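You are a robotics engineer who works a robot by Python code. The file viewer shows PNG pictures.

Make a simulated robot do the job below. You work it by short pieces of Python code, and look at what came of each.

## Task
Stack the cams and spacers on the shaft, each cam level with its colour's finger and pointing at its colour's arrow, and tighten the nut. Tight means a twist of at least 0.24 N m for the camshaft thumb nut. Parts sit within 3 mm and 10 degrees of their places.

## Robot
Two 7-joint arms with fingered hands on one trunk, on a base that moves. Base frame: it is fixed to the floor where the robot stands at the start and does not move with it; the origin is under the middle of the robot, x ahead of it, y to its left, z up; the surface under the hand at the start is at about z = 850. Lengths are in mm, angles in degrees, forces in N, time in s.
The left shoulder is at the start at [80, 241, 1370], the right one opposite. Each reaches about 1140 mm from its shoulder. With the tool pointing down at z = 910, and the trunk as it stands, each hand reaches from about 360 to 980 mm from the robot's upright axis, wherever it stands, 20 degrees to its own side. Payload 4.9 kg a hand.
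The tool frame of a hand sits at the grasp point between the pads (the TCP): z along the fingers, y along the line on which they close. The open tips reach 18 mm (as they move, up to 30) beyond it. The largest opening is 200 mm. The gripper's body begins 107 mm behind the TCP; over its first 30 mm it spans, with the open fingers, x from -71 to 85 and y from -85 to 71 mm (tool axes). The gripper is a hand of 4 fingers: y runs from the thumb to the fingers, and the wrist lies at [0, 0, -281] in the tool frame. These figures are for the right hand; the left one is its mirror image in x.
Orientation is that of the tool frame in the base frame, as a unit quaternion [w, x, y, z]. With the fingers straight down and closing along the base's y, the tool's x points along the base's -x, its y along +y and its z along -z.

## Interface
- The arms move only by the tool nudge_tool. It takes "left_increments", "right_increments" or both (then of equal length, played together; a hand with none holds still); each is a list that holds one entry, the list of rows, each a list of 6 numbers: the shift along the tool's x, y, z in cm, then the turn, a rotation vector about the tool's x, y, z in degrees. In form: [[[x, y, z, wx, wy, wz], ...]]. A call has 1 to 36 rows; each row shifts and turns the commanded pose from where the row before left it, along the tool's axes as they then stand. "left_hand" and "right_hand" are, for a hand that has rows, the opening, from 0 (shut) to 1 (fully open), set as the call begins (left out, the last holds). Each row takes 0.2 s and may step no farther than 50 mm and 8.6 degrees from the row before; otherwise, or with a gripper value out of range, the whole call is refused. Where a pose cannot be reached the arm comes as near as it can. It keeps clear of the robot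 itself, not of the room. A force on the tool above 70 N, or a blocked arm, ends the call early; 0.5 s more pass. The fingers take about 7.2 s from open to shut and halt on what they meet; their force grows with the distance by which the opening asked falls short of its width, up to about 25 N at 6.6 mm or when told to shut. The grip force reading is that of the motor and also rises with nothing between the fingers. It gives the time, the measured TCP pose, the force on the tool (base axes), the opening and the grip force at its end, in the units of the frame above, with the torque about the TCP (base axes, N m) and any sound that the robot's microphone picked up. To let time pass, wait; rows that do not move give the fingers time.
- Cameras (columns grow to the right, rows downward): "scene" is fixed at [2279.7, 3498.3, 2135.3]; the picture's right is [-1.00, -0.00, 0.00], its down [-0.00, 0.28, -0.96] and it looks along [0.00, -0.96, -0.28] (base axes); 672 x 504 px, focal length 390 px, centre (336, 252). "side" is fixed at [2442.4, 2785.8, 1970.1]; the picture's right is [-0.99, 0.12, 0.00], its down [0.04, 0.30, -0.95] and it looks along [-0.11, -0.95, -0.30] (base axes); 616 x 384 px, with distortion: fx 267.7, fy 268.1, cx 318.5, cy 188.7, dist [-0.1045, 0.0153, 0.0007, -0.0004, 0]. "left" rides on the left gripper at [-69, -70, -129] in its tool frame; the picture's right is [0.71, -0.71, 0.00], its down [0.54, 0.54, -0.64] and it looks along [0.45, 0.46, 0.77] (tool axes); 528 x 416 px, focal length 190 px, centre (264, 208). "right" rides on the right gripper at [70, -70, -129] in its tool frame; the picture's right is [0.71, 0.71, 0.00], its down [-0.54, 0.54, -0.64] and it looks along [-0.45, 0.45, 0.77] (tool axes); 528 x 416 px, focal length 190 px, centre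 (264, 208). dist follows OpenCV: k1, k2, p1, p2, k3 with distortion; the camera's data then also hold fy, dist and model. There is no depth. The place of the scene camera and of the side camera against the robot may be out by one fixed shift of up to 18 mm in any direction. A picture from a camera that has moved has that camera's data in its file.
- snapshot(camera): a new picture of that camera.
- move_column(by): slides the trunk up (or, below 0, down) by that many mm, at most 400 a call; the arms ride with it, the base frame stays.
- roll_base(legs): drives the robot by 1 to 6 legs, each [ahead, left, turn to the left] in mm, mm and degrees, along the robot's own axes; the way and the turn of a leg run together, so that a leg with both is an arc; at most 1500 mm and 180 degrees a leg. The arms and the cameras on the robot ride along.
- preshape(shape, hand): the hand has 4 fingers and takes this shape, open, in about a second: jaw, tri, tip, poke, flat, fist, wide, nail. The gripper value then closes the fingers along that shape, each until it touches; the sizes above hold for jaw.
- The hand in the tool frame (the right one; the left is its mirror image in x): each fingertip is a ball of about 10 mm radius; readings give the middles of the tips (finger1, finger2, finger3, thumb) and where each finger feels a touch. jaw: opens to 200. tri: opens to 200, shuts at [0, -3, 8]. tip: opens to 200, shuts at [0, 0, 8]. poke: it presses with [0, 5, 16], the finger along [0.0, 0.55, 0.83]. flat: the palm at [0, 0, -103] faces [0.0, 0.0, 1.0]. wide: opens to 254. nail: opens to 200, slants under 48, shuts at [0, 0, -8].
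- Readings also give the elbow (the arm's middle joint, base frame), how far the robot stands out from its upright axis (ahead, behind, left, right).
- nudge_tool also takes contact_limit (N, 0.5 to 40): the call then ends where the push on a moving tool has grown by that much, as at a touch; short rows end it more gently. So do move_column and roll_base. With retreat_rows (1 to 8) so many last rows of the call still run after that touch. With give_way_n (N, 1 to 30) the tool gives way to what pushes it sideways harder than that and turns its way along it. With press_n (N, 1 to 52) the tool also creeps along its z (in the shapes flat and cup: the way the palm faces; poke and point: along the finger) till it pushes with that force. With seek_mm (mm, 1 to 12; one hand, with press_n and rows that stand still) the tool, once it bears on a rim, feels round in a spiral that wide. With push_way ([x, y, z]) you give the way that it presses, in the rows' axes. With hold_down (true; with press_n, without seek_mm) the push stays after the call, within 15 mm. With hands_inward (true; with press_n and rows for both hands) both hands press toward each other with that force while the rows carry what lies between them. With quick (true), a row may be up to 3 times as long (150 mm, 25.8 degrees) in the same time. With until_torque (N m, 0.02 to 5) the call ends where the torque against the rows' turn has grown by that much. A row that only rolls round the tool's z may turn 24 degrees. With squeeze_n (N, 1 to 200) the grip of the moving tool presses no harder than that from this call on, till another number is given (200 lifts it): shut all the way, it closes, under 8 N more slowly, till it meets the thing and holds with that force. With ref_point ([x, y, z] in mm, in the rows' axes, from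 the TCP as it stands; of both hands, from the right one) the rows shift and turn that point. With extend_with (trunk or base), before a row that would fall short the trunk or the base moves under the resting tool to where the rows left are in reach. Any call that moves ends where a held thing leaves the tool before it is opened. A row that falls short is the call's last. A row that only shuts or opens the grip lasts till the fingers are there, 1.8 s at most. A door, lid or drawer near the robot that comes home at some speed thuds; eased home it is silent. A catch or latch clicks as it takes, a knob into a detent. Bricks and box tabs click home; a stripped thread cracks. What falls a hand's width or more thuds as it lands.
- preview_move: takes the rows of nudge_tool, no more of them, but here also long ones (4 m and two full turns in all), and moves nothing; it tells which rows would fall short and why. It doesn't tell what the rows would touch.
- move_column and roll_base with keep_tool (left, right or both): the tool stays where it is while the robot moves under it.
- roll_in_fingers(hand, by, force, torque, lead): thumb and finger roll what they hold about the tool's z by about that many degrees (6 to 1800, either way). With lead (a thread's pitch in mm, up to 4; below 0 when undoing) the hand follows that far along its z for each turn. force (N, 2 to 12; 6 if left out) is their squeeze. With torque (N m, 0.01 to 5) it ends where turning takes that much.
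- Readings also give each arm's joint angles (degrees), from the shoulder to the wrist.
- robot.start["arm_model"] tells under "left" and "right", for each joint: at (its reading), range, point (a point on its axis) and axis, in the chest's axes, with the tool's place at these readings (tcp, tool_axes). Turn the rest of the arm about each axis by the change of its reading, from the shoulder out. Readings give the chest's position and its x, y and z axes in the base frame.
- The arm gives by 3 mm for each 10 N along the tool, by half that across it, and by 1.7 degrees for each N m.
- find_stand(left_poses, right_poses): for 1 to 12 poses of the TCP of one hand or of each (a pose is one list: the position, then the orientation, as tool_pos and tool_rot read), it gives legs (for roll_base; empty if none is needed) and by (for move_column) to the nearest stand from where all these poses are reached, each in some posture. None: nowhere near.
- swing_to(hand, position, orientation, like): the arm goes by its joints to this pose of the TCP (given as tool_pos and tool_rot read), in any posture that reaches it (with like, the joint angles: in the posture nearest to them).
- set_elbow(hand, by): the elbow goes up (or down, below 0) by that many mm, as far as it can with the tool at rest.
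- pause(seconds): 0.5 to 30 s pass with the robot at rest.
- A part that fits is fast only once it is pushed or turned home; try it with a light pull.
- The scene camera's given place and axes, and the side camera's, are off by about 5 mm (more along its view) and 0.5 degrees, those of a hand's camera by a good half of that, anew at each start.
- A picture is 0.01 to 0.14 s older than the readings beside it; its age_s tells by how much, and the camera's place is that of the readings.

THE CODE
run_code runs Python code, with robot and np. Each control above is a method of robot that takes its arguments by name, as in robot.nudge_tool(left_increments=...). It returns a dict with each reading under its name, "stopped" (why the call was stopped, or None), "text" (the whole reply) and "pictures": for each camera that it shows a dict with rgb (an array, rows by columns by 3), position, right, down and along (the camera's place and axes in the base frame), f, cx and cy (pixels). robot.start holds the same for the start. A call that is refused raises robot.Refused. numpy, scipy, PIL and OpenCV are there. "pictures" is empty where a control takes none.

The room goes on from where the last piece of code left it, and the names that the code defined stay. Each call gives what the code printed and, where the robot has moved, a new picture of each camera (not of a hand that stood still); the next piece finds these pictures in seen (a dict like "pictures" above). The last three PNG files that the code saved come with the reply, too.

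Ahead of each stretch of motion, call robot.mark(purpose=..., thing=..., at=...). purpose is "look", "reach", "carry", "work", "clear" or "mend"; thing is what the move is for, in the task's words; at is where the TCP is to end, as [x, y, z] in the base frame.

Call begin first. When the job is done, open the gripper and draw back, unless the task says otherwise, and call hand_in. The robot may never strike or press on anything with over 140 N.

Request:
begin()

```text
The code runs in /workdir/runs/start0.
time_s: 0.0
left_tool_pos: [463.5, 575.1, 1292.0]
left_tool_rot: [-0.001, 0.0, 1.0, -0.001]
left_force: [-0.8, 0.2, -0.6]
left_torque: [0.01, 0.01, 0.0]
left_opening: 199.7
left_finger_force: 0.1
left_shape: jaw
left_fingertips: [[-110.7, 0.5, 8.0], [0.7, 110.6, 7.9], [109.7, 0.2, 8.7], [-0.2, -109.9, 9.2]]
left_joint angles: [-15.2, 106.8, 74.6, 113.2, -111.4, -96.9, -11.6]
left_elbow: [501.7, 168.2, 1509.8]
right_tool_pos: [538.7, -238.1, 1292.6]
right_tool_rot: [-0.001, 0.0, 1.0, 0.0]
right_force: [-0.2, -0.8, -0.1]
right_torque: [0.0, 0.0, 0.02]
right_opening: 199.7
right_finger_force: 0.1
right_shape: jaw
right_fingertips: [[109.2, -0.1, 8.2], [-0.2, 109.3, 8.1], [-108.1, 0.1, 8.9], [-0.3, -110.2, 7.9]]
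right_joint angles: [52.7, 89.8, -60.3, 121.1, 106.0, -115.2, -18.1]
right_elbow: [377.8, -572.9, 1390.0]
trunk travel left (down, up): [-388.0, 452.0]
robot x, y, heading: [2.7, -2.1, 0.3]
stands out: [659.0, 300.0, 696.0, 661.0]
chest position: [6.8, -1.4, 1370.1]
chest axes: [[1.0, 0.0, -0.0045], [0.0, 1.0, 0.0005], [0.0045, -0.0005, 1.0]]
at 0 s; pictures: scene, right, left, side
```

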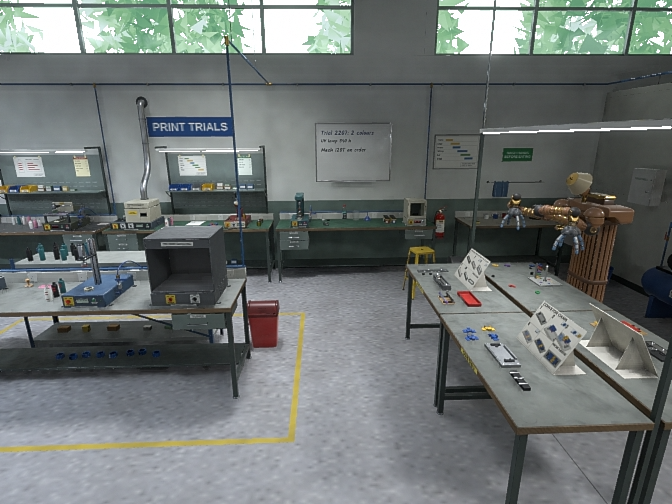

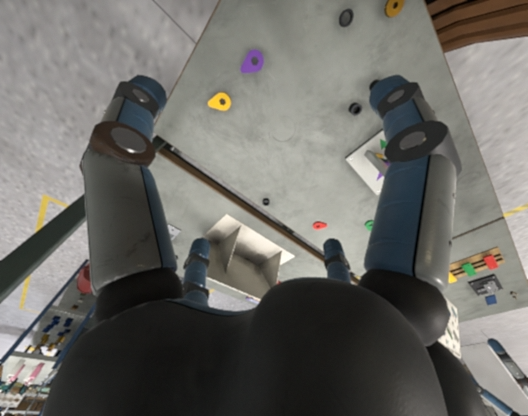

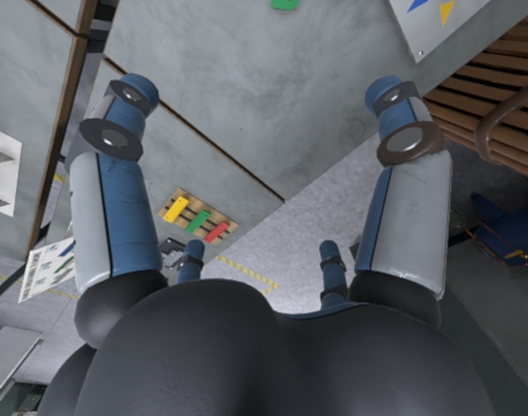

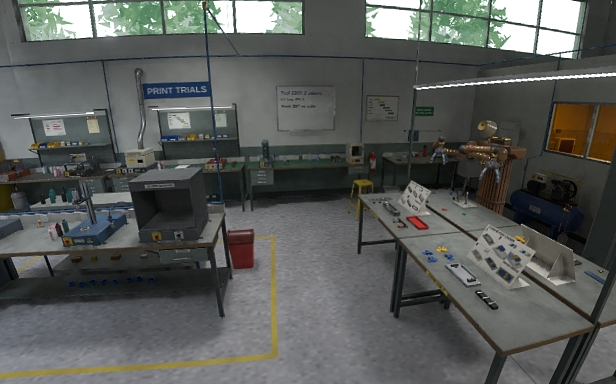

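```python
from PIL import Image
import cv2, json
S=robot.start
print(S.keys())
P=S['pictures']
for k,v in P.items():
    print(k,{a:(b if a!='rgb' else b.shape) for a,b in v.items()})
print(S['arm_model'])
def crop(p,box,s,name):
    im=Image.fromarray(p['rgb'] if isinstance(p,dict) else p).crop(box)
    im=im.resize((int(im.width*s),int(im.height*s)),Image.BICUBIC); im.save(name)
crop(P['right'],(130,0,528,300),3.5,'a.png')
crop(P['scene'],(470,230,610,330),9,'b.png')
crop(P['left'],(228,0,528,200),4,'c.png')
```

```text
dict_keys(['stopped', 'text', 'time_s', 'left_tool_pos', 'left_tool_rot', 'left_force', 'left_torque', 'left_opening', 'left_finger_force', 'left_shape', 'left_fingertips', 'left_joint angles', 'left_elbow', 'right_tool_pos', 'right_tool_rot', 'right_force', 'right_torque', 'right_opening', 'right_finger_force', 'right_shape', 'right_fingertips', 'right_joint angles', 'right_elbow', 'trunk travel left (down, up)', 'robot x, y, heading', 'stands out', 'chest position', 'chest axes', 'pictures', 'arm_model'])
scene {'position': array([2279.7, 3498.3, 2135.3]), 'right': array([-1.e+00, -9.e-04,  0.e+00]), 'down': array([-2.000e-04,  2.773e-01, -9.608e-01]), 'along': array([ 8.000e-04, -9.608e-01, -2.773e-01]), 'f': 390.3, 'cx': 336.0, 'cy': 252.0, 'age_s': 0.069, 'rgb': (504, 672, 3)}
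right {'position': array([ 468.4, -307.1, 1421.3]), 'right': array([-0.7074,  0.7068, -0.0015]), 'down': array([0.5407, 0.5426, 0.6429]), 'along': array([ 0.4552,  0.454 , -0.7659]), 'f': 190.1, 'cx': 264.0, 'cy': 208.0, 'age_s': 0.044, 'rgb': (416, 528, 3)}
left {'position': array([ 531.9,  505.5, 1421.7]), 'right': array([-0.7073, -0.7069, -0.0013]), 'down': array([-0.5411,  0.5401,  0.6445]), 'along': array([-0.4549,  0.4565, -0.7646]), 'f': 190.1, 'cx': 264.0, 'cy': 208.0, 'age_s': 0.037, 'rgb': (416, 528, 3)}
side {'position': array([2442.4, 2785.8, 1970.1]), 'right': array([-0.9928,  0.1198,  0.    ]), 'down': array([ 0.0357,  0.2958, -0.9546]), 'along': array([-0.1144, -0.9477, -0.2979]), 'f': 267.7, 'cx': 318.5, 'cy': 188.7, 'fy': 268.1, 'dist': array([-0.1045,  0.0153,  0.0007, -0.0004,  0.    ]), 'model': 'radial', 'age_s': 0.075, 'rgb': (384, 616, 3)}
{'left': {'at': [-15.19, 106.81, 74.59, 113.17, -111.43, -96.94, -11.57], 'range': [[-107.0, 107.0], [-66.0, 124.0], [-147.0, 147.0], [2.0, 147.0], [-164.0, 164.0], [-115.0, 115.0], [-172.0, 172.0]], 'point': [[73.3, 241.7, 110.7], [73.8, 241.6, 0.4], [197.6, 208.0, 39.7], [493.7, 168.9, 142.2], [505.3, 303.3, 173.2], [449.1, 576.3, 206.5], [449.7, 576.2, 136.5]], 'axis': [[-0.0045, 0.0005, 1.0], [-0.262, -0.9651, -0.0007], [-0.9225, 0.2507, -0.2935], [-0.3429, -0.183, 0.9214], [0.2, -0.9726, -0.1188], [0.9797, 0.2005, 0.0078], [-0.008, 0.0005, 1.0]], 'slides': [False, False, False, False, False, False, False], 'tcp': [451.4, 576.1, -74.2], 'tool_axes': [[-1.0, 0.0001, -0.008], [0.0001, 1.0, -0.0005], [0.008, -0.0005, -1.0]]}, 'right': {'at': [52.69, 89.82, -60.3, 121.07, 105.99, -115.16, -18.09], 'range': [[-107.0, 107.0], [-66.0, 124.0], [-147.0, 147.0], [2.0, 147.0], [-164.0, 164.0], [-115.0, 115.0], [-172.0,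 172.0]], 'point': [[73.3, -240.2, 110.9], [73.8, -240.3, 0.6], [155.1, -347.0, 0.6], [373.4, -574.2, 21.2], [446.4, -477.5, 88.2], [524.4, -236.0, 208.1], [525.0, -236.0, 138.1]], 'axis': [[0.0045, -0.0005, -1.0], [-0.7954, -0.6061, -0.0033], [0.6061, -0.7954, 0.0], [-0.3963, -0.3021, 0.867], [0.2779, 0.8605, 0.4269], [0.9504, -0.3111, 0.0083], [0.0085, -0.0007, -1.0]], 'slides': [False, False, False, False, False, False, False], 'tcp': [526.8, -236.2, -72.6], 'tool_axes': [[-1.0, 0.0007, -0.0085], [0.0007, 1.0, -0.0007], [0.0085, -0.0007, -1.0]]}}
at 0 s; pictures: a.png, b.png, c.png
```

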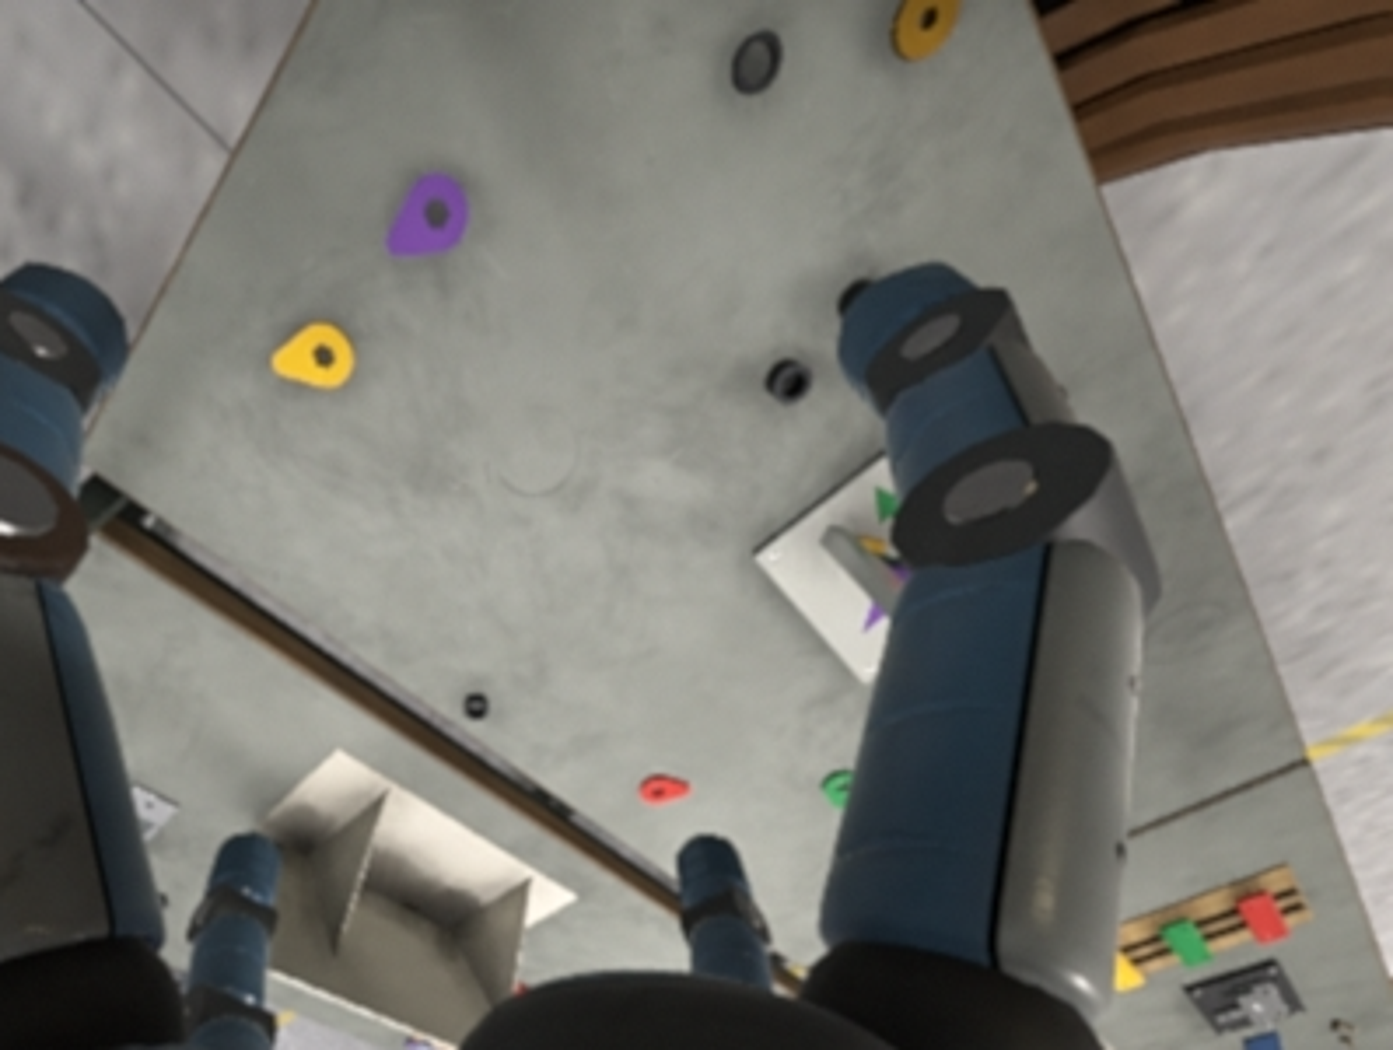

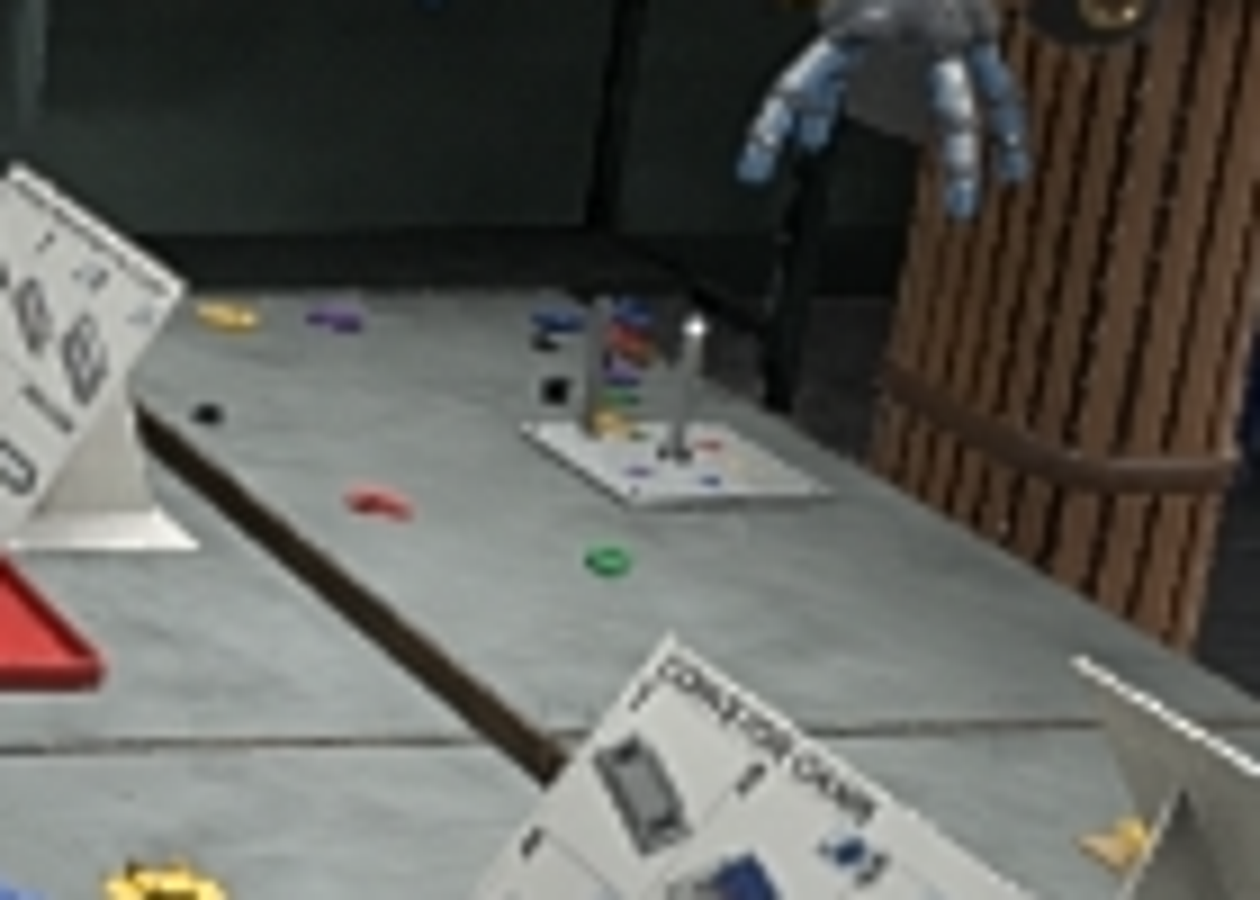

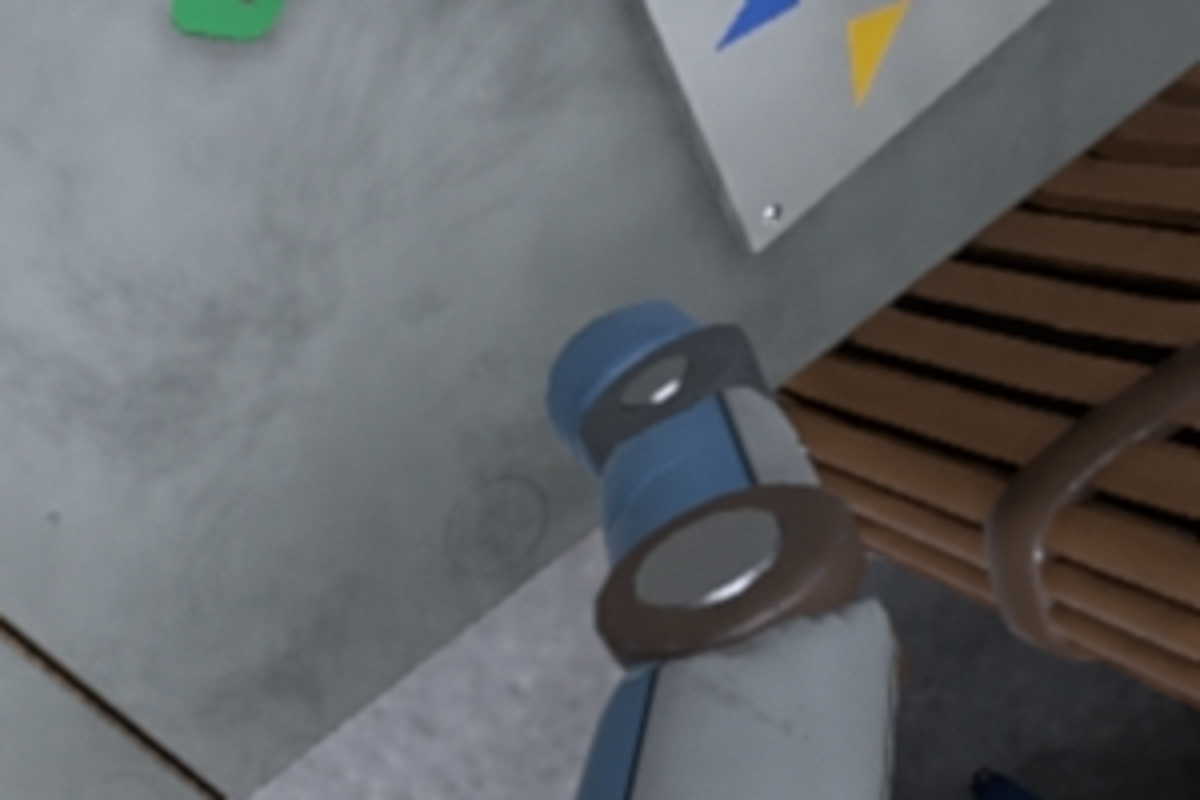

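```python
from scipy.spatial.transform import Rotation as Rot, Slerp
from PIL import ImageDraw
def proj(p,X):
    X=np.asarray(X,float)-p['position']
    x=X@p['right'];y=X@p['down'];z=X@p['along']
    x=x/z;y=y/z
    if 'dist' in p:
        k1,k2,p1,p2,k3=p['dist'];r2=x*x+y*y;g=1+k1*r2+k2*r2*r2+k3*r2**3
        x,y=x*g+2*p1*x*y+p2*(r2+2*x*x),y*g+p1*(r2+2*y*y)+2*p2*x*y
    u=p['cx']+p['f']*x;v=p['cy']+p.get('fy',p['f'])*y
    return np.stack([np.where(z>0,u,-1e4),np.where(z>0,v,-1e4)],-1)
def ray(p,u,v):
    d=p['along']+p['right']*(u-p['cx'])/p['f']+p['down']*(v-p['cy'])/p.get('fy',p['f'])
    return d/np.linalg.norm(d)
def hit(p,u,v,z=850):
    d=ray(p,u,v);return p['position']+d*(z-p['position'][2])/d[2]
def ortho(p,x0,x1,y0,y1,z=850,s=1.0,name=None,grid=50):
    # up = +x, left = +y
    xs=x1-(np.arange(int((x1-x0)*s))+.5)/s; ys=y1-(np.arange(int((y1-y0)*s))+.5)/s
    X,Y=np.meshgrid(xs,ys,indexing='ij')
    uv=proj(p,np.stack([X,Y,np.full_like(X,z)],-1)).astype(np.float32)-0.5
    o=cv2.remap(p['rgb'],uv[...,0],uv[...,1],cv2.INTER_CUBIC)
    if name:
        im=Image.fromarray(o);d=ImageDraw.Draw(im)
        if grid:
            for x in range(int(np.ceil(x0/grid))*grid,int(x1)+1,grid):
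                d.text((2,(x1-x)*s),str(x),fill=(255,255,0))
                for y in range(int(np.ceil(y0/grid))*grid,int(y1)+1,grid):
                    a,b=(y1-y)*s,(x1-x)*s
                    d.line([a-3,b,a+3,b],fill=(0,255,255));d.line([a,b-3,a,b+3],fill=(0,255,255))
            for y in range(int(np.ceil(y0/grid))*grid,int(y1)+1,grid): d.text(((y1-y)*s,2),str(y),fill=(255,255,0))
        im.save(name)
    return o
def snap(cam,n=6):
    ps=[robot.snapshot(camera=cam)['pictures'][cam] for i in range(n)]
    p=dict(ps[-1]);p['rgb']=np.clip(np.mean([q['rgb'].astype(float) for q in ps],0)+.5,0,255).astype(np.uint8)
    return p
R0=snap('right');L0=snap('left');SC0=snap('scene',12);SD0=snap('side',12)
ortho(R0,150,950,-750,650,s=1,name='a.png',grid=100)
ortho(L0,150,950,-100,900,s=1,name='b.png',grid=100)
crop(SC0,(480,250,580,310),14,'c.png')
print(robot.snapshot(camera='scene')['text'])
```

```text
taken
at 0 s; pictures: a.png, b.png, c.png
```

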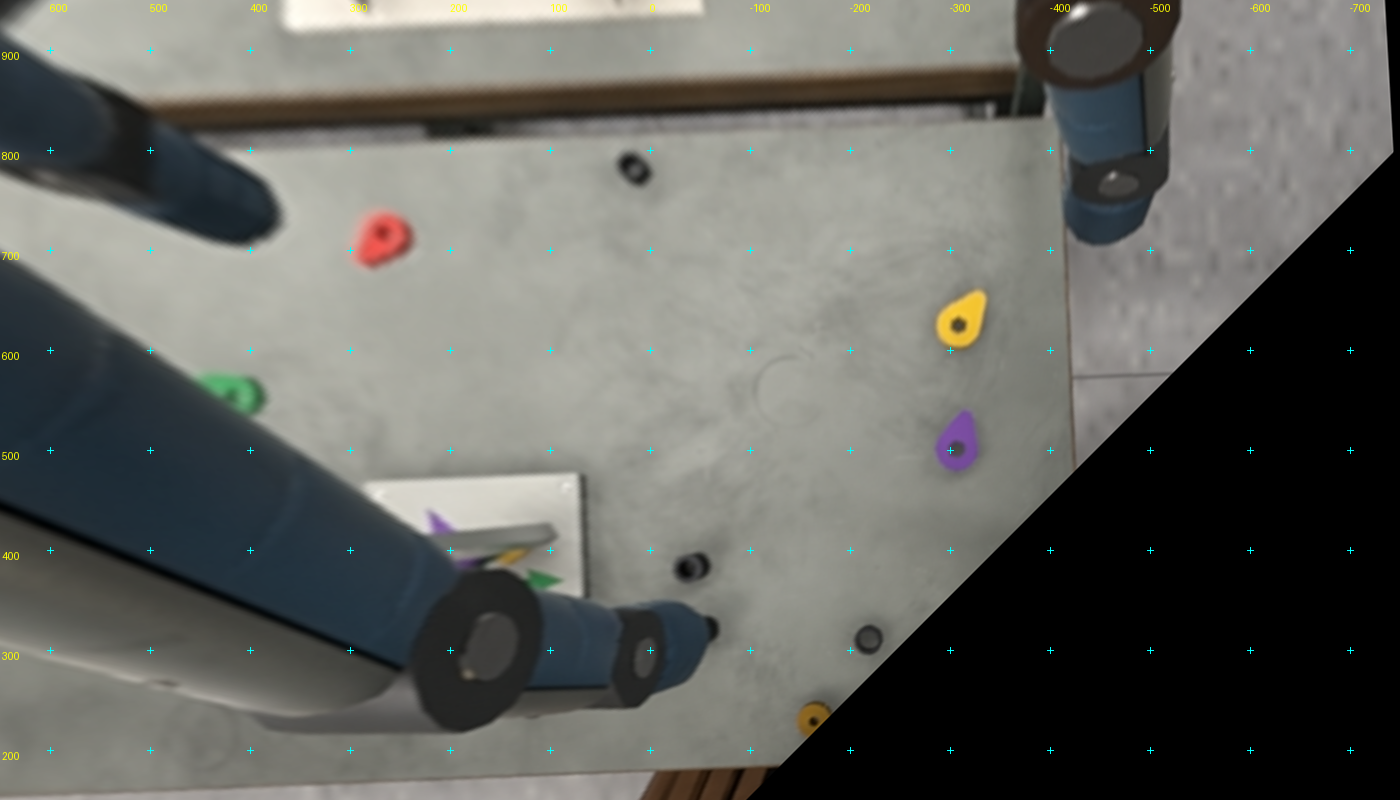

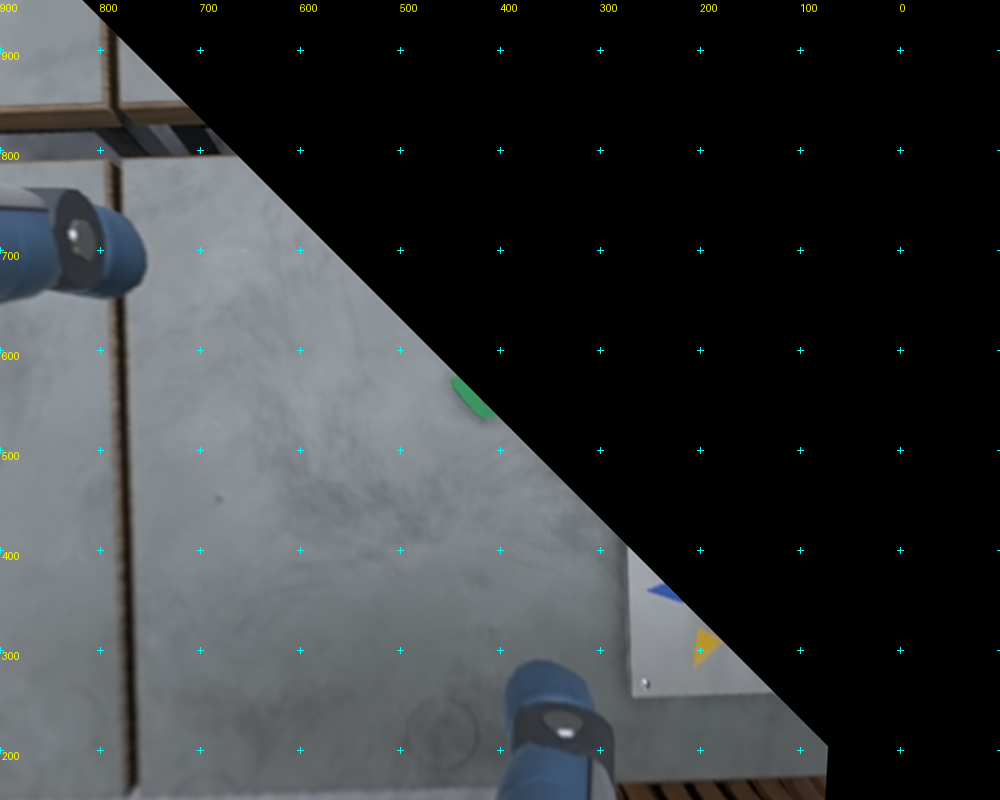

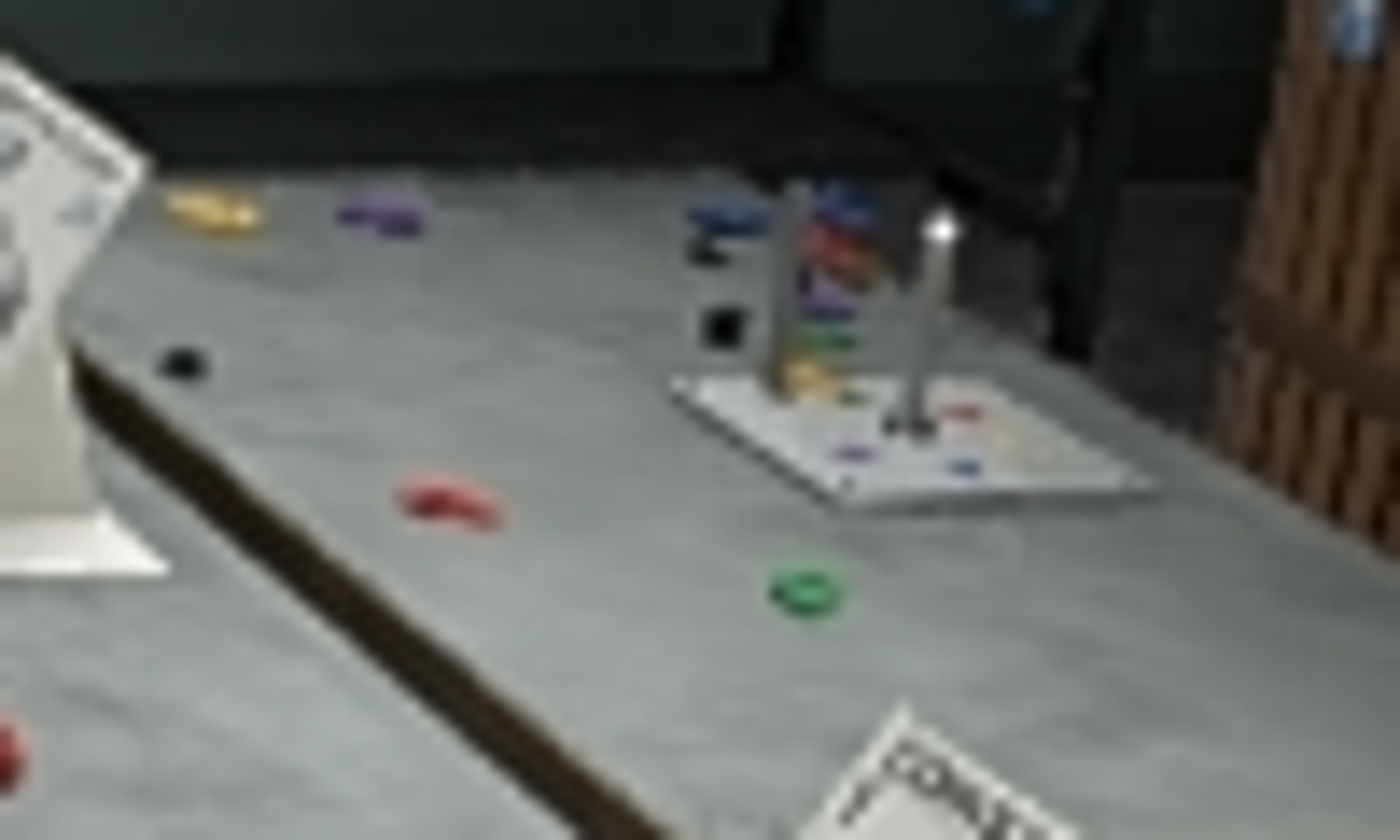

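```python
def Rdown(yaw): return Rot.from_euler('z',yaw,degrees=True)*Rot.from_quat([0,1,0,0])
def q_of(R): q=R.as_quat(); return [float(q[3]),float(q[0]),float(q[1]),float(q[2])]
def R_of(q): return Rot.from_quat([q[1],q[2],q[3],q[0]])
def pose(p,yaw): return [float(a) for a in p]+q_of(Rdown(yaw))
for n,(u,v) in dict(yel=(215,212),pur=(390,218),blue=(725,220),sp=(708,252),sp2=(722,335),sp3=(183,366),red=(440,502),gre=(805,595),shaft=(912,428),post=(785,390)).items():
    print(n,hit(SC0,480+u/14,250+v/14,855).round())
rp=[pose(p,0) for p in [(625,-308,868),(502,-306,868),(300,-300,868),(230,-165,868),(312,-218,868),(320,-55,868),(383,-42,868),(360,170,900),(360,170,1050),(783,15,868)]]
lp=[pose(p,0) for p in [(555,420,868),(715,265,868),(783,15,868),(360,170,900),(360,170,1050)]]
print(robot.find_stand(left_poses=lp,right_poses=rp)['text'])
crop(SD0,(425,175,495,225),18,'c.png')
ortho(R0,190,440,-300,20,s=4,name='a.png',grid=50)
ortho(R0,450,690,-380,-230,z=858,s=4,name='b.png',grid=50)
```

```text
yel [ 595. -437.  855.]
pur [ 469. -423.  855.]
blue [ 218. -418.  855.]
sp [ 267. -342.  855.]
sp2 [ 346. -156.  855.]
sp3 [753. -91. 855.]
red [687. 171. 855.]
gre [529. 332. 855.]
shaft [309.  33. 855.]
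post [358. -42. 855.]
legs: [[75.0, 75.0, 0.0]]
by: 200.0
at 0 s; pictures: scene, side, c.png, a.png, b.png
```

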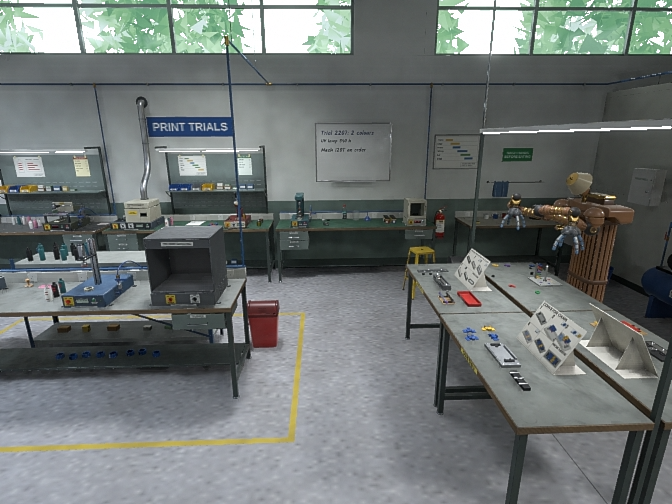

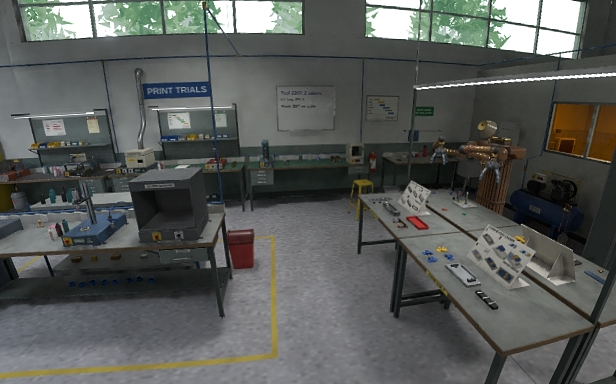

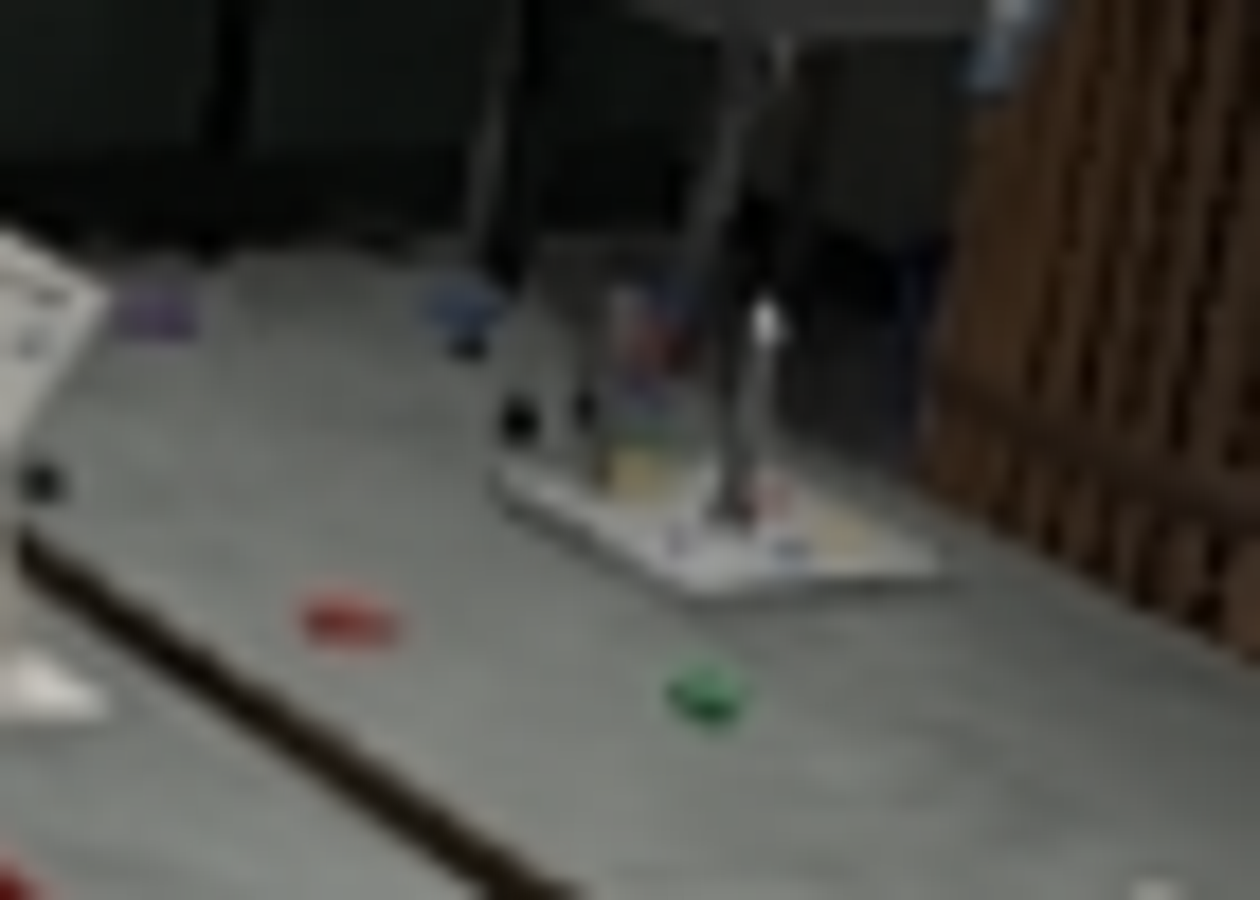

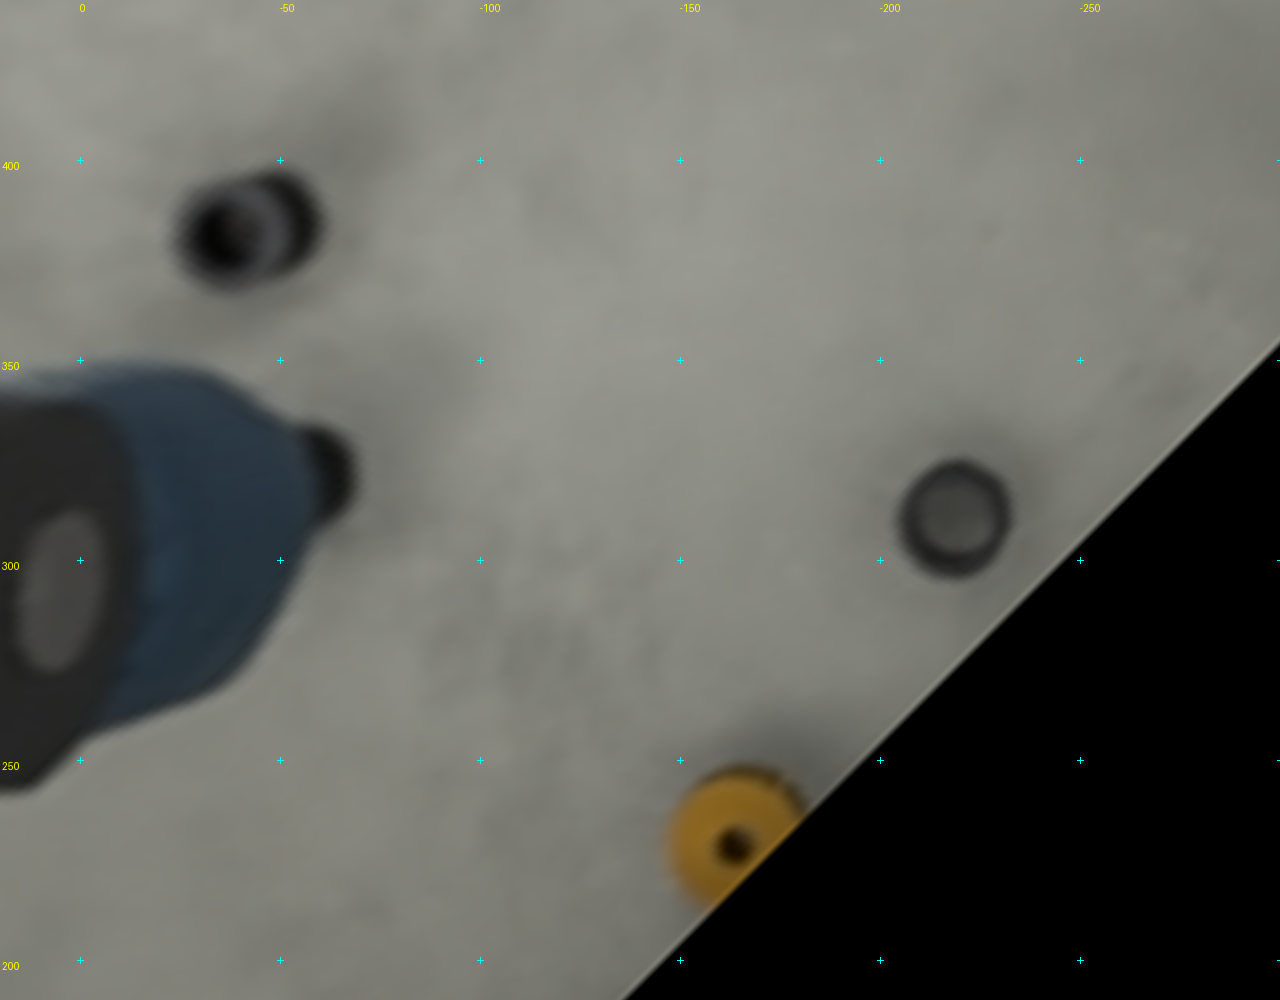

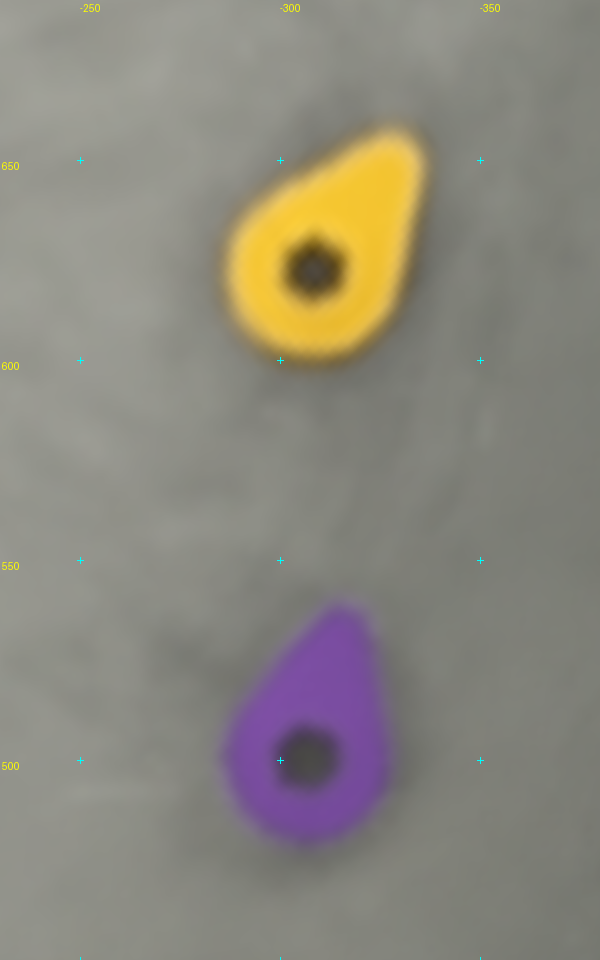

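```python
from scipy.optimize import least_squares, minimize
AM=S['arm_model']
def fk(h,q):
    m=AM[h];R=np.eye(3);t=np.zeros(3);pts=[]
    for i in range(7):
        a=np.array(m['axis'][i]);a=a/np.linalg.norm(a);p=np.array(m['point'][i])
        pts.append(R@p+t)
        Ri=Rot.from_rotvec(a*np.radians(q[i]-m['at'][i])).as_matrix()
        t=R@(p-Ri@p)+t;R=R@Ri
    return R@np.array(m['tcp'])+t,R@np.array(m['tool_axes']).T,pts
def ik(h,p,R,chest,q0=None):
    m=AM[h];lo,hi=np.array(m['range']).T;q0=np.clip(np.array(m['at'] if q0 is None else q0),lo+1,hi-1)
    mid=(lo+hi)/2;half=(hi-lo)/2
    def f(q):
        t,Rm,_=fk(h,q)
        return np.r_[t-(np.array(p)-chest),300*(Rot.from_matrix(Rm)*R.inv()).as_rotvec(),3*((q-mid)/half)**4]
    r=least_squares(f,q0,bounds=(lo,hi),max_nfev=60)
    return r.x,np.linalg.norm(r.fun[:6])
for chest in [np.array([7-150,0,1370.]),np.array([7-150,80,1370.]),np.array([7-150,80,1450.])]:
    print(chest)
    for h,pts in (('right',[(625,-308,868),(300,-300,868),(230,-165,868),(320,-55,868),(360,170,900),(360,170,1030),(783,15,868)]),('left',[(555,420,868),(715,265,868),(783,15,868),(360,170,900),(360,170,1030)])):
        for p in pts:
            q,e=ik(h,p,Rdown(0),chest);print(h,p,q.round(),round(e,1),(fk(h,q)[2][3]+chest).round())
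print(hit(SC0,650,310,0))
```

```text
[-143.    0. 1370.]
right (625, -308, 868) [ 43.  74. -98.  75.  76. -78. -55.] 0.0 [ 271. -503. 1241.]
right (300, -300, 868) [  73.   78. -119.  131.   62.  -77.  -25.] 0.0 [  96. -643. 1261.]
right (230, -165, 868) [  55.   75. -123.  139.   55.  -81.    1.] 0.0 [ 205. -570. 1236.]
right (320, -55, 868) [  36.   75. -113.  123.   65.  -80.    3.] 0.0 [ 301. -459. 1241.]
right (360, 170, 900) [   5.   78. -103.   99.   76.  -79.    7.] 0.0 [ 369. -235. 1271.]
right (360, 170, 1030) [  5.  90. -98. 104.  89. -82.   9.] 0.0 [ 380. -240. 1368.]
right (783, 15, 868) [-12.  72. -54.  11.  51. -74. -69.] 39.4 [ 347. -116. 1258.]
left (555, 420, 868) [-27.  74. 101.  86. -75. -78.  28.] 0.0 [ 331.   84. 1242.]
left (715, 265, 868) [-23.  73.  91.  50. -77. -79.  62.] 0.0 [ 340.  112. 1239.]
left (783, 15, 868) [-19.  72.  55.  11. -52. -75. 100.] 33.7 [ 351.  130. 1258.]
left (360, 170, 900) [-69.  81. 112. 125. -70. -77.  30.] 0.0 [ 124. -155. 1285.]
left (360, 170, 1030) [-70.  92. 100. 130. -85. -81.  30.] 0.0 [ 124. -164. 1380.]
[-143.   80. 1370.]
right (625, -308, 868) [ 48.  74. -97.  72.  76. -78. -63.] 0.0 [ 247. -452. 1241.]
right (300, -300, 868) [  81.   82. -120.  128.   65.  -72.  -37.] 0.0 [  38. -589. 1290.]
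right (230, -165, 868) [  69.   77. -125.  140.   55.  -79.  -12.] 0.1 [ 117. -551. 1250.]
right (320, -55, 868) [  48.   75. -115.  127.   63.  -80.   -5.] 0.0 [ 246. -453. 1241.]
right (360, 170, 900) [  15.   79. -106.  108.   74.  -79.    6.] 0.0 [ 363. -235. 1272.]
right (360, 170, 1030) [ 15.  91. -99. 113.  87. -82.   8.] 0.0 [ 373. -240. 1371.]
right (783, 15, 868) [ -7.  72. -56.  11.  54. -76. -73.] 25.2 [ 357.  -73. 1257.]
left (555, 420, 868) [-36.  74. 102.  89. -74. -78.  33.] 0.0 [ 303.  105. 1242.]
left (715, 265, 868) [-29.  73.  91.  49. -77. -79.  68.] 0.0 [ 326.  153. 1239.]
left (783, 15, 868) [-24.  72.  53.  11. -50. -73. 105.] 51.1 [ 340.  174. 1259.]
left (360, 170, 900) [-77.  83. 113. 122. -72. -75.  42.] 0.0 [  68. -100. 1299.]
left (360, 170, 1030) [-78.  93. 101. 127. -86. -80.  41.] 0.0 [  61. -108. 1384.]
[-143.   80. 1450.]
right (625, -308, 868) [ 46.  65. -94.  65.  68. -77. -68.] 0.0 [ 242. -422. 1259.]
right (300, -300, 868) [  81.   74. -125.  121.   57.  -71.  -40.] 0.0 [  29. -573. 1303.]
right (230, -165, 868) [  72.   68. -131.  132.   46.  -78.  -17.] 0.0 [  86. -537. 1262.]
right (320, -55, 868) [  51.   64. -119.  120.   53.  -81.  -12.] 0.0 [ 207. -444. 1238.]
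right (360, 170, 900) [  16.   69. -107.  102.   65.  -79.    2.] 0.0 [ 339. -233. 1278.]
right (360, 170, 1030) [  15.   84. -104.  110.   79.  -79.    7.] 0.0 [ 370. -236. 1394.]
right (783, 15, 868) [ -7.  67. -52.  11.  48. -69. -74.] 43.0 [ 345.  -75. 1299.]
left (555, 420, 868) [-35.  65. 100.  83. -66. -78.  37.] 0.0 [ 283.  125. 1253.]
left (715, 265, 868) [-23.  65.  82.  37. -69. -75.  75.] 0.0 [ 324.  200. 1270.]
left (783, 15, 868) [-24.  67.  51.  11. -47. -66. 105.] 68.8 [ 329.  178. 1301.]
left (360, 170, 900) [-77.  74. 117. 116. -63. -74.  44.] 0.0 [  60.  -85. 1311.]
left (360, 170, 1030) [-77.  87. 109. 124. -77. -76.  41.] 0.0 [  68. -105. 1416.]
[-1805.78533126 -1179.75877295     0.        ]
at 0 s; pictures: none, as the robot has not moved
```

```python
for chest in [np.array([7,0,1370.]),np.array([7-85,0,1370.]),np.array([7-85,40,1370.])]:
    print(chest)
    for h,pts in (('right',[(625,-308,868),(255,-300,868),(235,-167,868),(235,-167,1000),(320,-55,868),(360,170,900),(360,170,1030),(783,15,868)]),('left',[(555,420,868),(715,265,868),(783,15,868),(360,170,900),(360,170,1030),(320,-55,868),(235,-167,868)])):
        for p in pts:
            q,e=ik(h,p,Rdown(0),chest);print(h,p,q.round(),round(e,1),(fk(h,q)[2][3]+chest).round())
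CMD={h:(np.array(S[h+'_tool_pos'],float),R_of(S[h+'_tool_rot'])) for h in('left','right')}
def row(p0,R0_,p1,R1):
    return list(R0_.inv().apply(np.array(p1)-p0)/10)+list(np.degrees((R0_.inv()*R1).as_rotvec()))
for back in (0,85,120,160):
    for p in [(255,-300,868),(235,-167,868),(783,15,868),(360,170,900)]:
        p0,Rr=CMD['right'];pp=np.array(p)+[back,0,0]
        print(back,p,robot.preview_move(right_increments=[[row(p0,Rr,pp+[0,0,100],Rdown(0)),[0,0,10,0,0,0]]])['text'])
```

```text
40.]
left (360, 170, 900) [-79.  85. 125. 144. -58. -75.  19.] 0.1 [ 196. -188. 1310.]
left (360, 170, 1030) [-81.  92. 103. 147. -83. -81.  24.] 22.8 [ 190. -194. 1379.]
left (320, -55, 868) [-98. 101. 134. 130. -68. -50.  54.] 0.0 [  50. -203. 1427.]
left (235, -167, 868) [-105.  109.  142.  122.  -78.  -37.   76.] 0.1 [  -7. -184. 1485.]
[ -78.    0. 1370.]
right (625, -308, 868) [  51.   74. -102.   89.   74.  -78.  -48.] 0.0 [ 299. -546. 1243.]
right (255, -300, 868) [  79.   82. -130.  144.   52.  -75.  -17.] 0.1 [ 109. -665. 1280.]
right (235, -167, 868) [  56.   75. -129.  146.   49.  -82.    8.] 0.1 [ 263. -573. 1230.]
right (235, -167, 1000) [  50.   87. -109.  147.   79.  -83.    8.] 44.3 [ 311. -558. 1338.]
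right (320, -55, 868) [  35.   75. -117.  131.   61.  -80.   12.] 0.0 [ 366. -457. 1238.]
right (360, 170, 900) [   4.   78. -106.  107.   74.  -79.   16.] 0.0 [ 434. -228. 1272.]
right (360, 170, 1030) [  4.  91. -98. 112.  88. -82.  18.] 0.0 [ 445. -232. 1371.]
right (783, 15, 868) [ -5.  72. -81.  26.  74. -78. -59.] 0.0 [ 419. -160. 1243.]
left (555, 420, 868) [-31.  75. 104.  98. -73. -79.  20.] 0.0 [ 384.   54. 1243.]
left (715, 265, 868) [-33.  73.  97.  70. -77. -78.  51.] 0.0 [ 377.   43. 1240.]
left (783, 15, 868) [-32.  72.  84.  33. -76. -78.  89.] 0.0 [ 380.   48. 1241.]
left (360, 170, 900) [-74.  82. 117. 133. -66. -76.  26.] 0.0 [ 154. -172. 1294.]
left (360, 170, 1030) [-75.  93. 102. 140. -83. -80.  25.] 0.0 [ 150. -180. 1385.]
left (320, -55, 868) [-93.  94. 125. 122. -73. -59.  58.] 0.0 [   7. -207. 1374.]
left (235, -167, 868) [-101.  103.  134.  117.  -82.  -46.   76.] 0.0 [ -57. -199. 1442.]
[ -78.   40. 1370.]
right (625, -308, 868) [  54.   74. -102.   88.   75.  -78.  -52.] 0.0 [ 282. -522. 1243.]
right (255, -300, 868) [  84.   85. -131.  143.   53.  -71.  -23.] 0.1 [  74. -638. 1307.]
right (235, -167, 868) [  64.   76. -131.  147.   48.  -82.    1.] 0.1 [ 209. -572. 1236.]
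right (235, -167, 1000) [  59.   87. -109.  147.   79.  -83.   -2.] 50.4 [ 256. -564. 1336.]
right (320, -55, 868) [  42.   75. -119.  133.   59.  -81.    7.] 0.0 [ 337. -460. 1237.]
right (360, 170, 900) [   9.   79. -107.  112.   73.  -79.   16.] 0.0 [ 433. -228. 1273.]
right (360, 170, 1030) [  9.  91. -99. 117.  87. -82.  18.] 0.0 [ 444. -232. 1373.]
right (783, 15, 868) [  2.  72. -85.  35.  76. -79. -57.] 0.0 [ 425. -173. 1241.]
left (555, 420, 868) [-36.  75. 105. 100. -72. -79.  22.] 0.0 [ 367.   63. 1243.]
left (715, 265, 868) [-36.  73.  97.  70. -77. -78.  54.] 0.0 [ 365.   62. 1240.]
left (783, 15, 868) [-29.  73.  79.  22. -73. -78.  97.] 0.1 [ 390.  106. 1246.]
left (360, 170, 900) [-78.  84. 117. 132. -67. -74.  32.] 0.0 [ 121. -145. 1307.]
left (360, 170, 1030) [-80.  93. 102. 138. -84. -80.  32.] 0.0 [ 111. -152. 1390.]
left (320, -55, 868) [-94.  95. 125. 118. -77. -57.  64.] 0.0 [  -4. -167. 1383.]
left (235, -167, 868) [-101.  103.  133.  111.  -87.  -46.   84.] 0.0 [ -61. -159. 1439.]
0 (255, -300, 868) right hand would fall short: row 1, 2 (row 1: joint 4 at its end (1 is at the shoulder); short by 228.0 mm and 0.0 degrees; the last pose is in reach with the trunk moved by 50.0 mm; with extend_with the robot looks for a place from which the rows are in reach)
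right fingertips at the last pose, as now bent (base frame): [[145.0, -299.0, 860.0], [254.0, -190.0, 860.0], [363.0, -299.0, 860.0], [254.0, -409.0, 860.0]]
0 (235, -167, 868) right hand would fall short: row 1, 2 (row 1: joint 4 at its end (1 is at the shoulder); short by 246.0 mm and 0.0 degrees; the last pose is in reach with the trunk moved by 100.0 mm; with extend_with the robot looks for a place from which the rows are in reach)
right fingertips at the last pose, as now bent (base frame): [[125.0, -166.0, 860.0], [234.0, -57.0, 860.0], [343.0, -166.0, 860.0], [234.0, -276.0, 860.0]]
0 (783, 15, 868) every row is in reach
right fingertips at the last pose, as now bent (base frame): [[674.0, 16.0, 861.0], [783.0, 125.0, 861.0], [892.0, 16.0, 862.0], [782.0, -94.0, 861.0]]
0 (360, 170, 900) every row is in reach
right fingertips at the last pose, as now bent (base frame): [[251.0, 171.0, 892.0], [360.0, 280.0, 892.0], [469.0, 171.0, 892.0], [360.0, 61.0, 892.0]]
85 (255, -300, 868) right hand would fall short: row 1, 2 (row 1: joint 4 at its end (1 is at the shoulder); short by 127.0 mm and 0.0 degrees; another posture of the arm reaches the last pose; with extend_with the robot looks for a place from which the rows are in reach)
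right fingertips at the last pose, as now bent (base frame): [[230.0, -299.0, 860.0], [339.0, -190.0, 860.0], [448.0, -299.0, 861.0], [339.0, -409.0, 860.0]]
85 (235, -167, 868) right hand would fall short: row 1, 2 (row 1: joint 4 at its end (1 is at the shoulder); short by 150.0 mm and 0.0 degrees; another posture of the arm reaches the last pose; with extend_with the robot looks for a place from which the rows are in reach)
right fingertips at the last pose, as now bent (base frame): [[210.0, -166.0, 860.0], [319.0, -57.0, 860.0], [428.0, -166.0, 860.0], [319.0, -276.0, 860.0]]
85 (783, 15, 868) every row is in reach
right fingertips at the last pose, as now bent (base frame): [[759.0, 16.0, 861.0], [868.0, 125.0, 861.0], [977.0, 16.0, 862.0], [867.0, -94.0, 862.0]]
85 (360, 170, 900) every row is in reach
right fingertips at the last pose, as now bent (base frame): [[336.0, 171.0, 892.0], [445.0, 280.0, 892.0], [554.0, 171.0, 893.0], [445.0, 61.0, 892.0]]
120 (255, -300, 868) right hand would fall short: row 1 (row 1: joint 4 at its end (1 is at the shoulder); short by 12.0 mm and 0.0 degrees; another posture of the arm reaches the last pose; with extend_with the robot looks for a place from which the rows are in reach)
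right fingertips at the last pose, as now bent (base frame): [[265.0, -299.0, 860.0], [374.0, -190.0, 860.0], [483.0, -299.0, 861.0], [374.0, -409.0, 860.0]]
120 (235, -167, 868) right hand would fall short: row 1 (row 1: joint 4 at its end (1 is at the shoulder); short by 83.0 mm and 0.0 degrees; another posture of the arm reaches the last pose; with extend_with the robot looks for a place from which the rows are in reach)
right fingertips at the last pose, as now bent (base frame): [[245.0, -166.0, 860.0], [354.0, -57.0, 860.0], [463.0, -166.0, 860.0], [354.0, -276.0, 860.0]]
120 (783, 15, 868) right hand would fall short: row 1, 2 (row 1: the arm is stretched; short by 6.0 mm and 0.0 degrees; the last pose is in reach with the trunk moved by -150.0 mm; with extend_with the robot looks for a place from which the rows are in reach)
right fingertips at the last pose, as now bent (base frame): [[794.0, 16.0, 861.0], [903.0, 125.0, 862.0], [1012.0, 16.0, 862.0], [902.0, -94.0, 862.0]]
120 (360, 170, 900) every row is in reach
right fingertips at the last pose, as now bent (base frame): [[371.0, 171.0, 892.0], [480.0, 280.0, 892.0], [589.0, 171.0, 893.0], [480.0, 61.0, 893.0]]
160 (255, -300, 868) every row is in reach
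right fingertips at the last pose, as now bent (base frame): [[305.0, -299.0, 860.0], [414.0, -190.0, 860.0], [523.0, -299.0, 861.0], [414.0, -409.0, 861.0]]
160 (235, -167, 868) every row is in reach
right fingertips at the last pose, as now bent (base frame): [[285.0, -166.0, 860.0], [394.0, -57.0, 860.0], [503.0, -166.0, 861.0], [394.0, -276.0, 860.0]]
160 (783, 15, 868) right hand would fall short: row 1, 2 (row 1: the arm is stretched; short by 49.0 mm and 0.0 degrees; no clear posture reaches the last pose from here; it does with the base 200.0 mm ahead and 0.0 to the left; with extend_with the robot looks for a place from which the rows are in reach)
right fingertips at the last pose, as now bent (base frame): [[834.0, 16.0, 861.0], [943.0, 125.0, 862.0], [1052.0, 16.0, 862.0], [942.0, -94.0, 862.0]]
160 (360, 170, 900) every row is in reach
right fingertips at the last pose, as now bent (base frame): [[411.0, 171.0, 892.0], [520.0, 280.0, 893.0], [629.0, 171.0, 893.0], [520.0, 61.0, 893.0]]
at 0 s; pictures: scene, side
```

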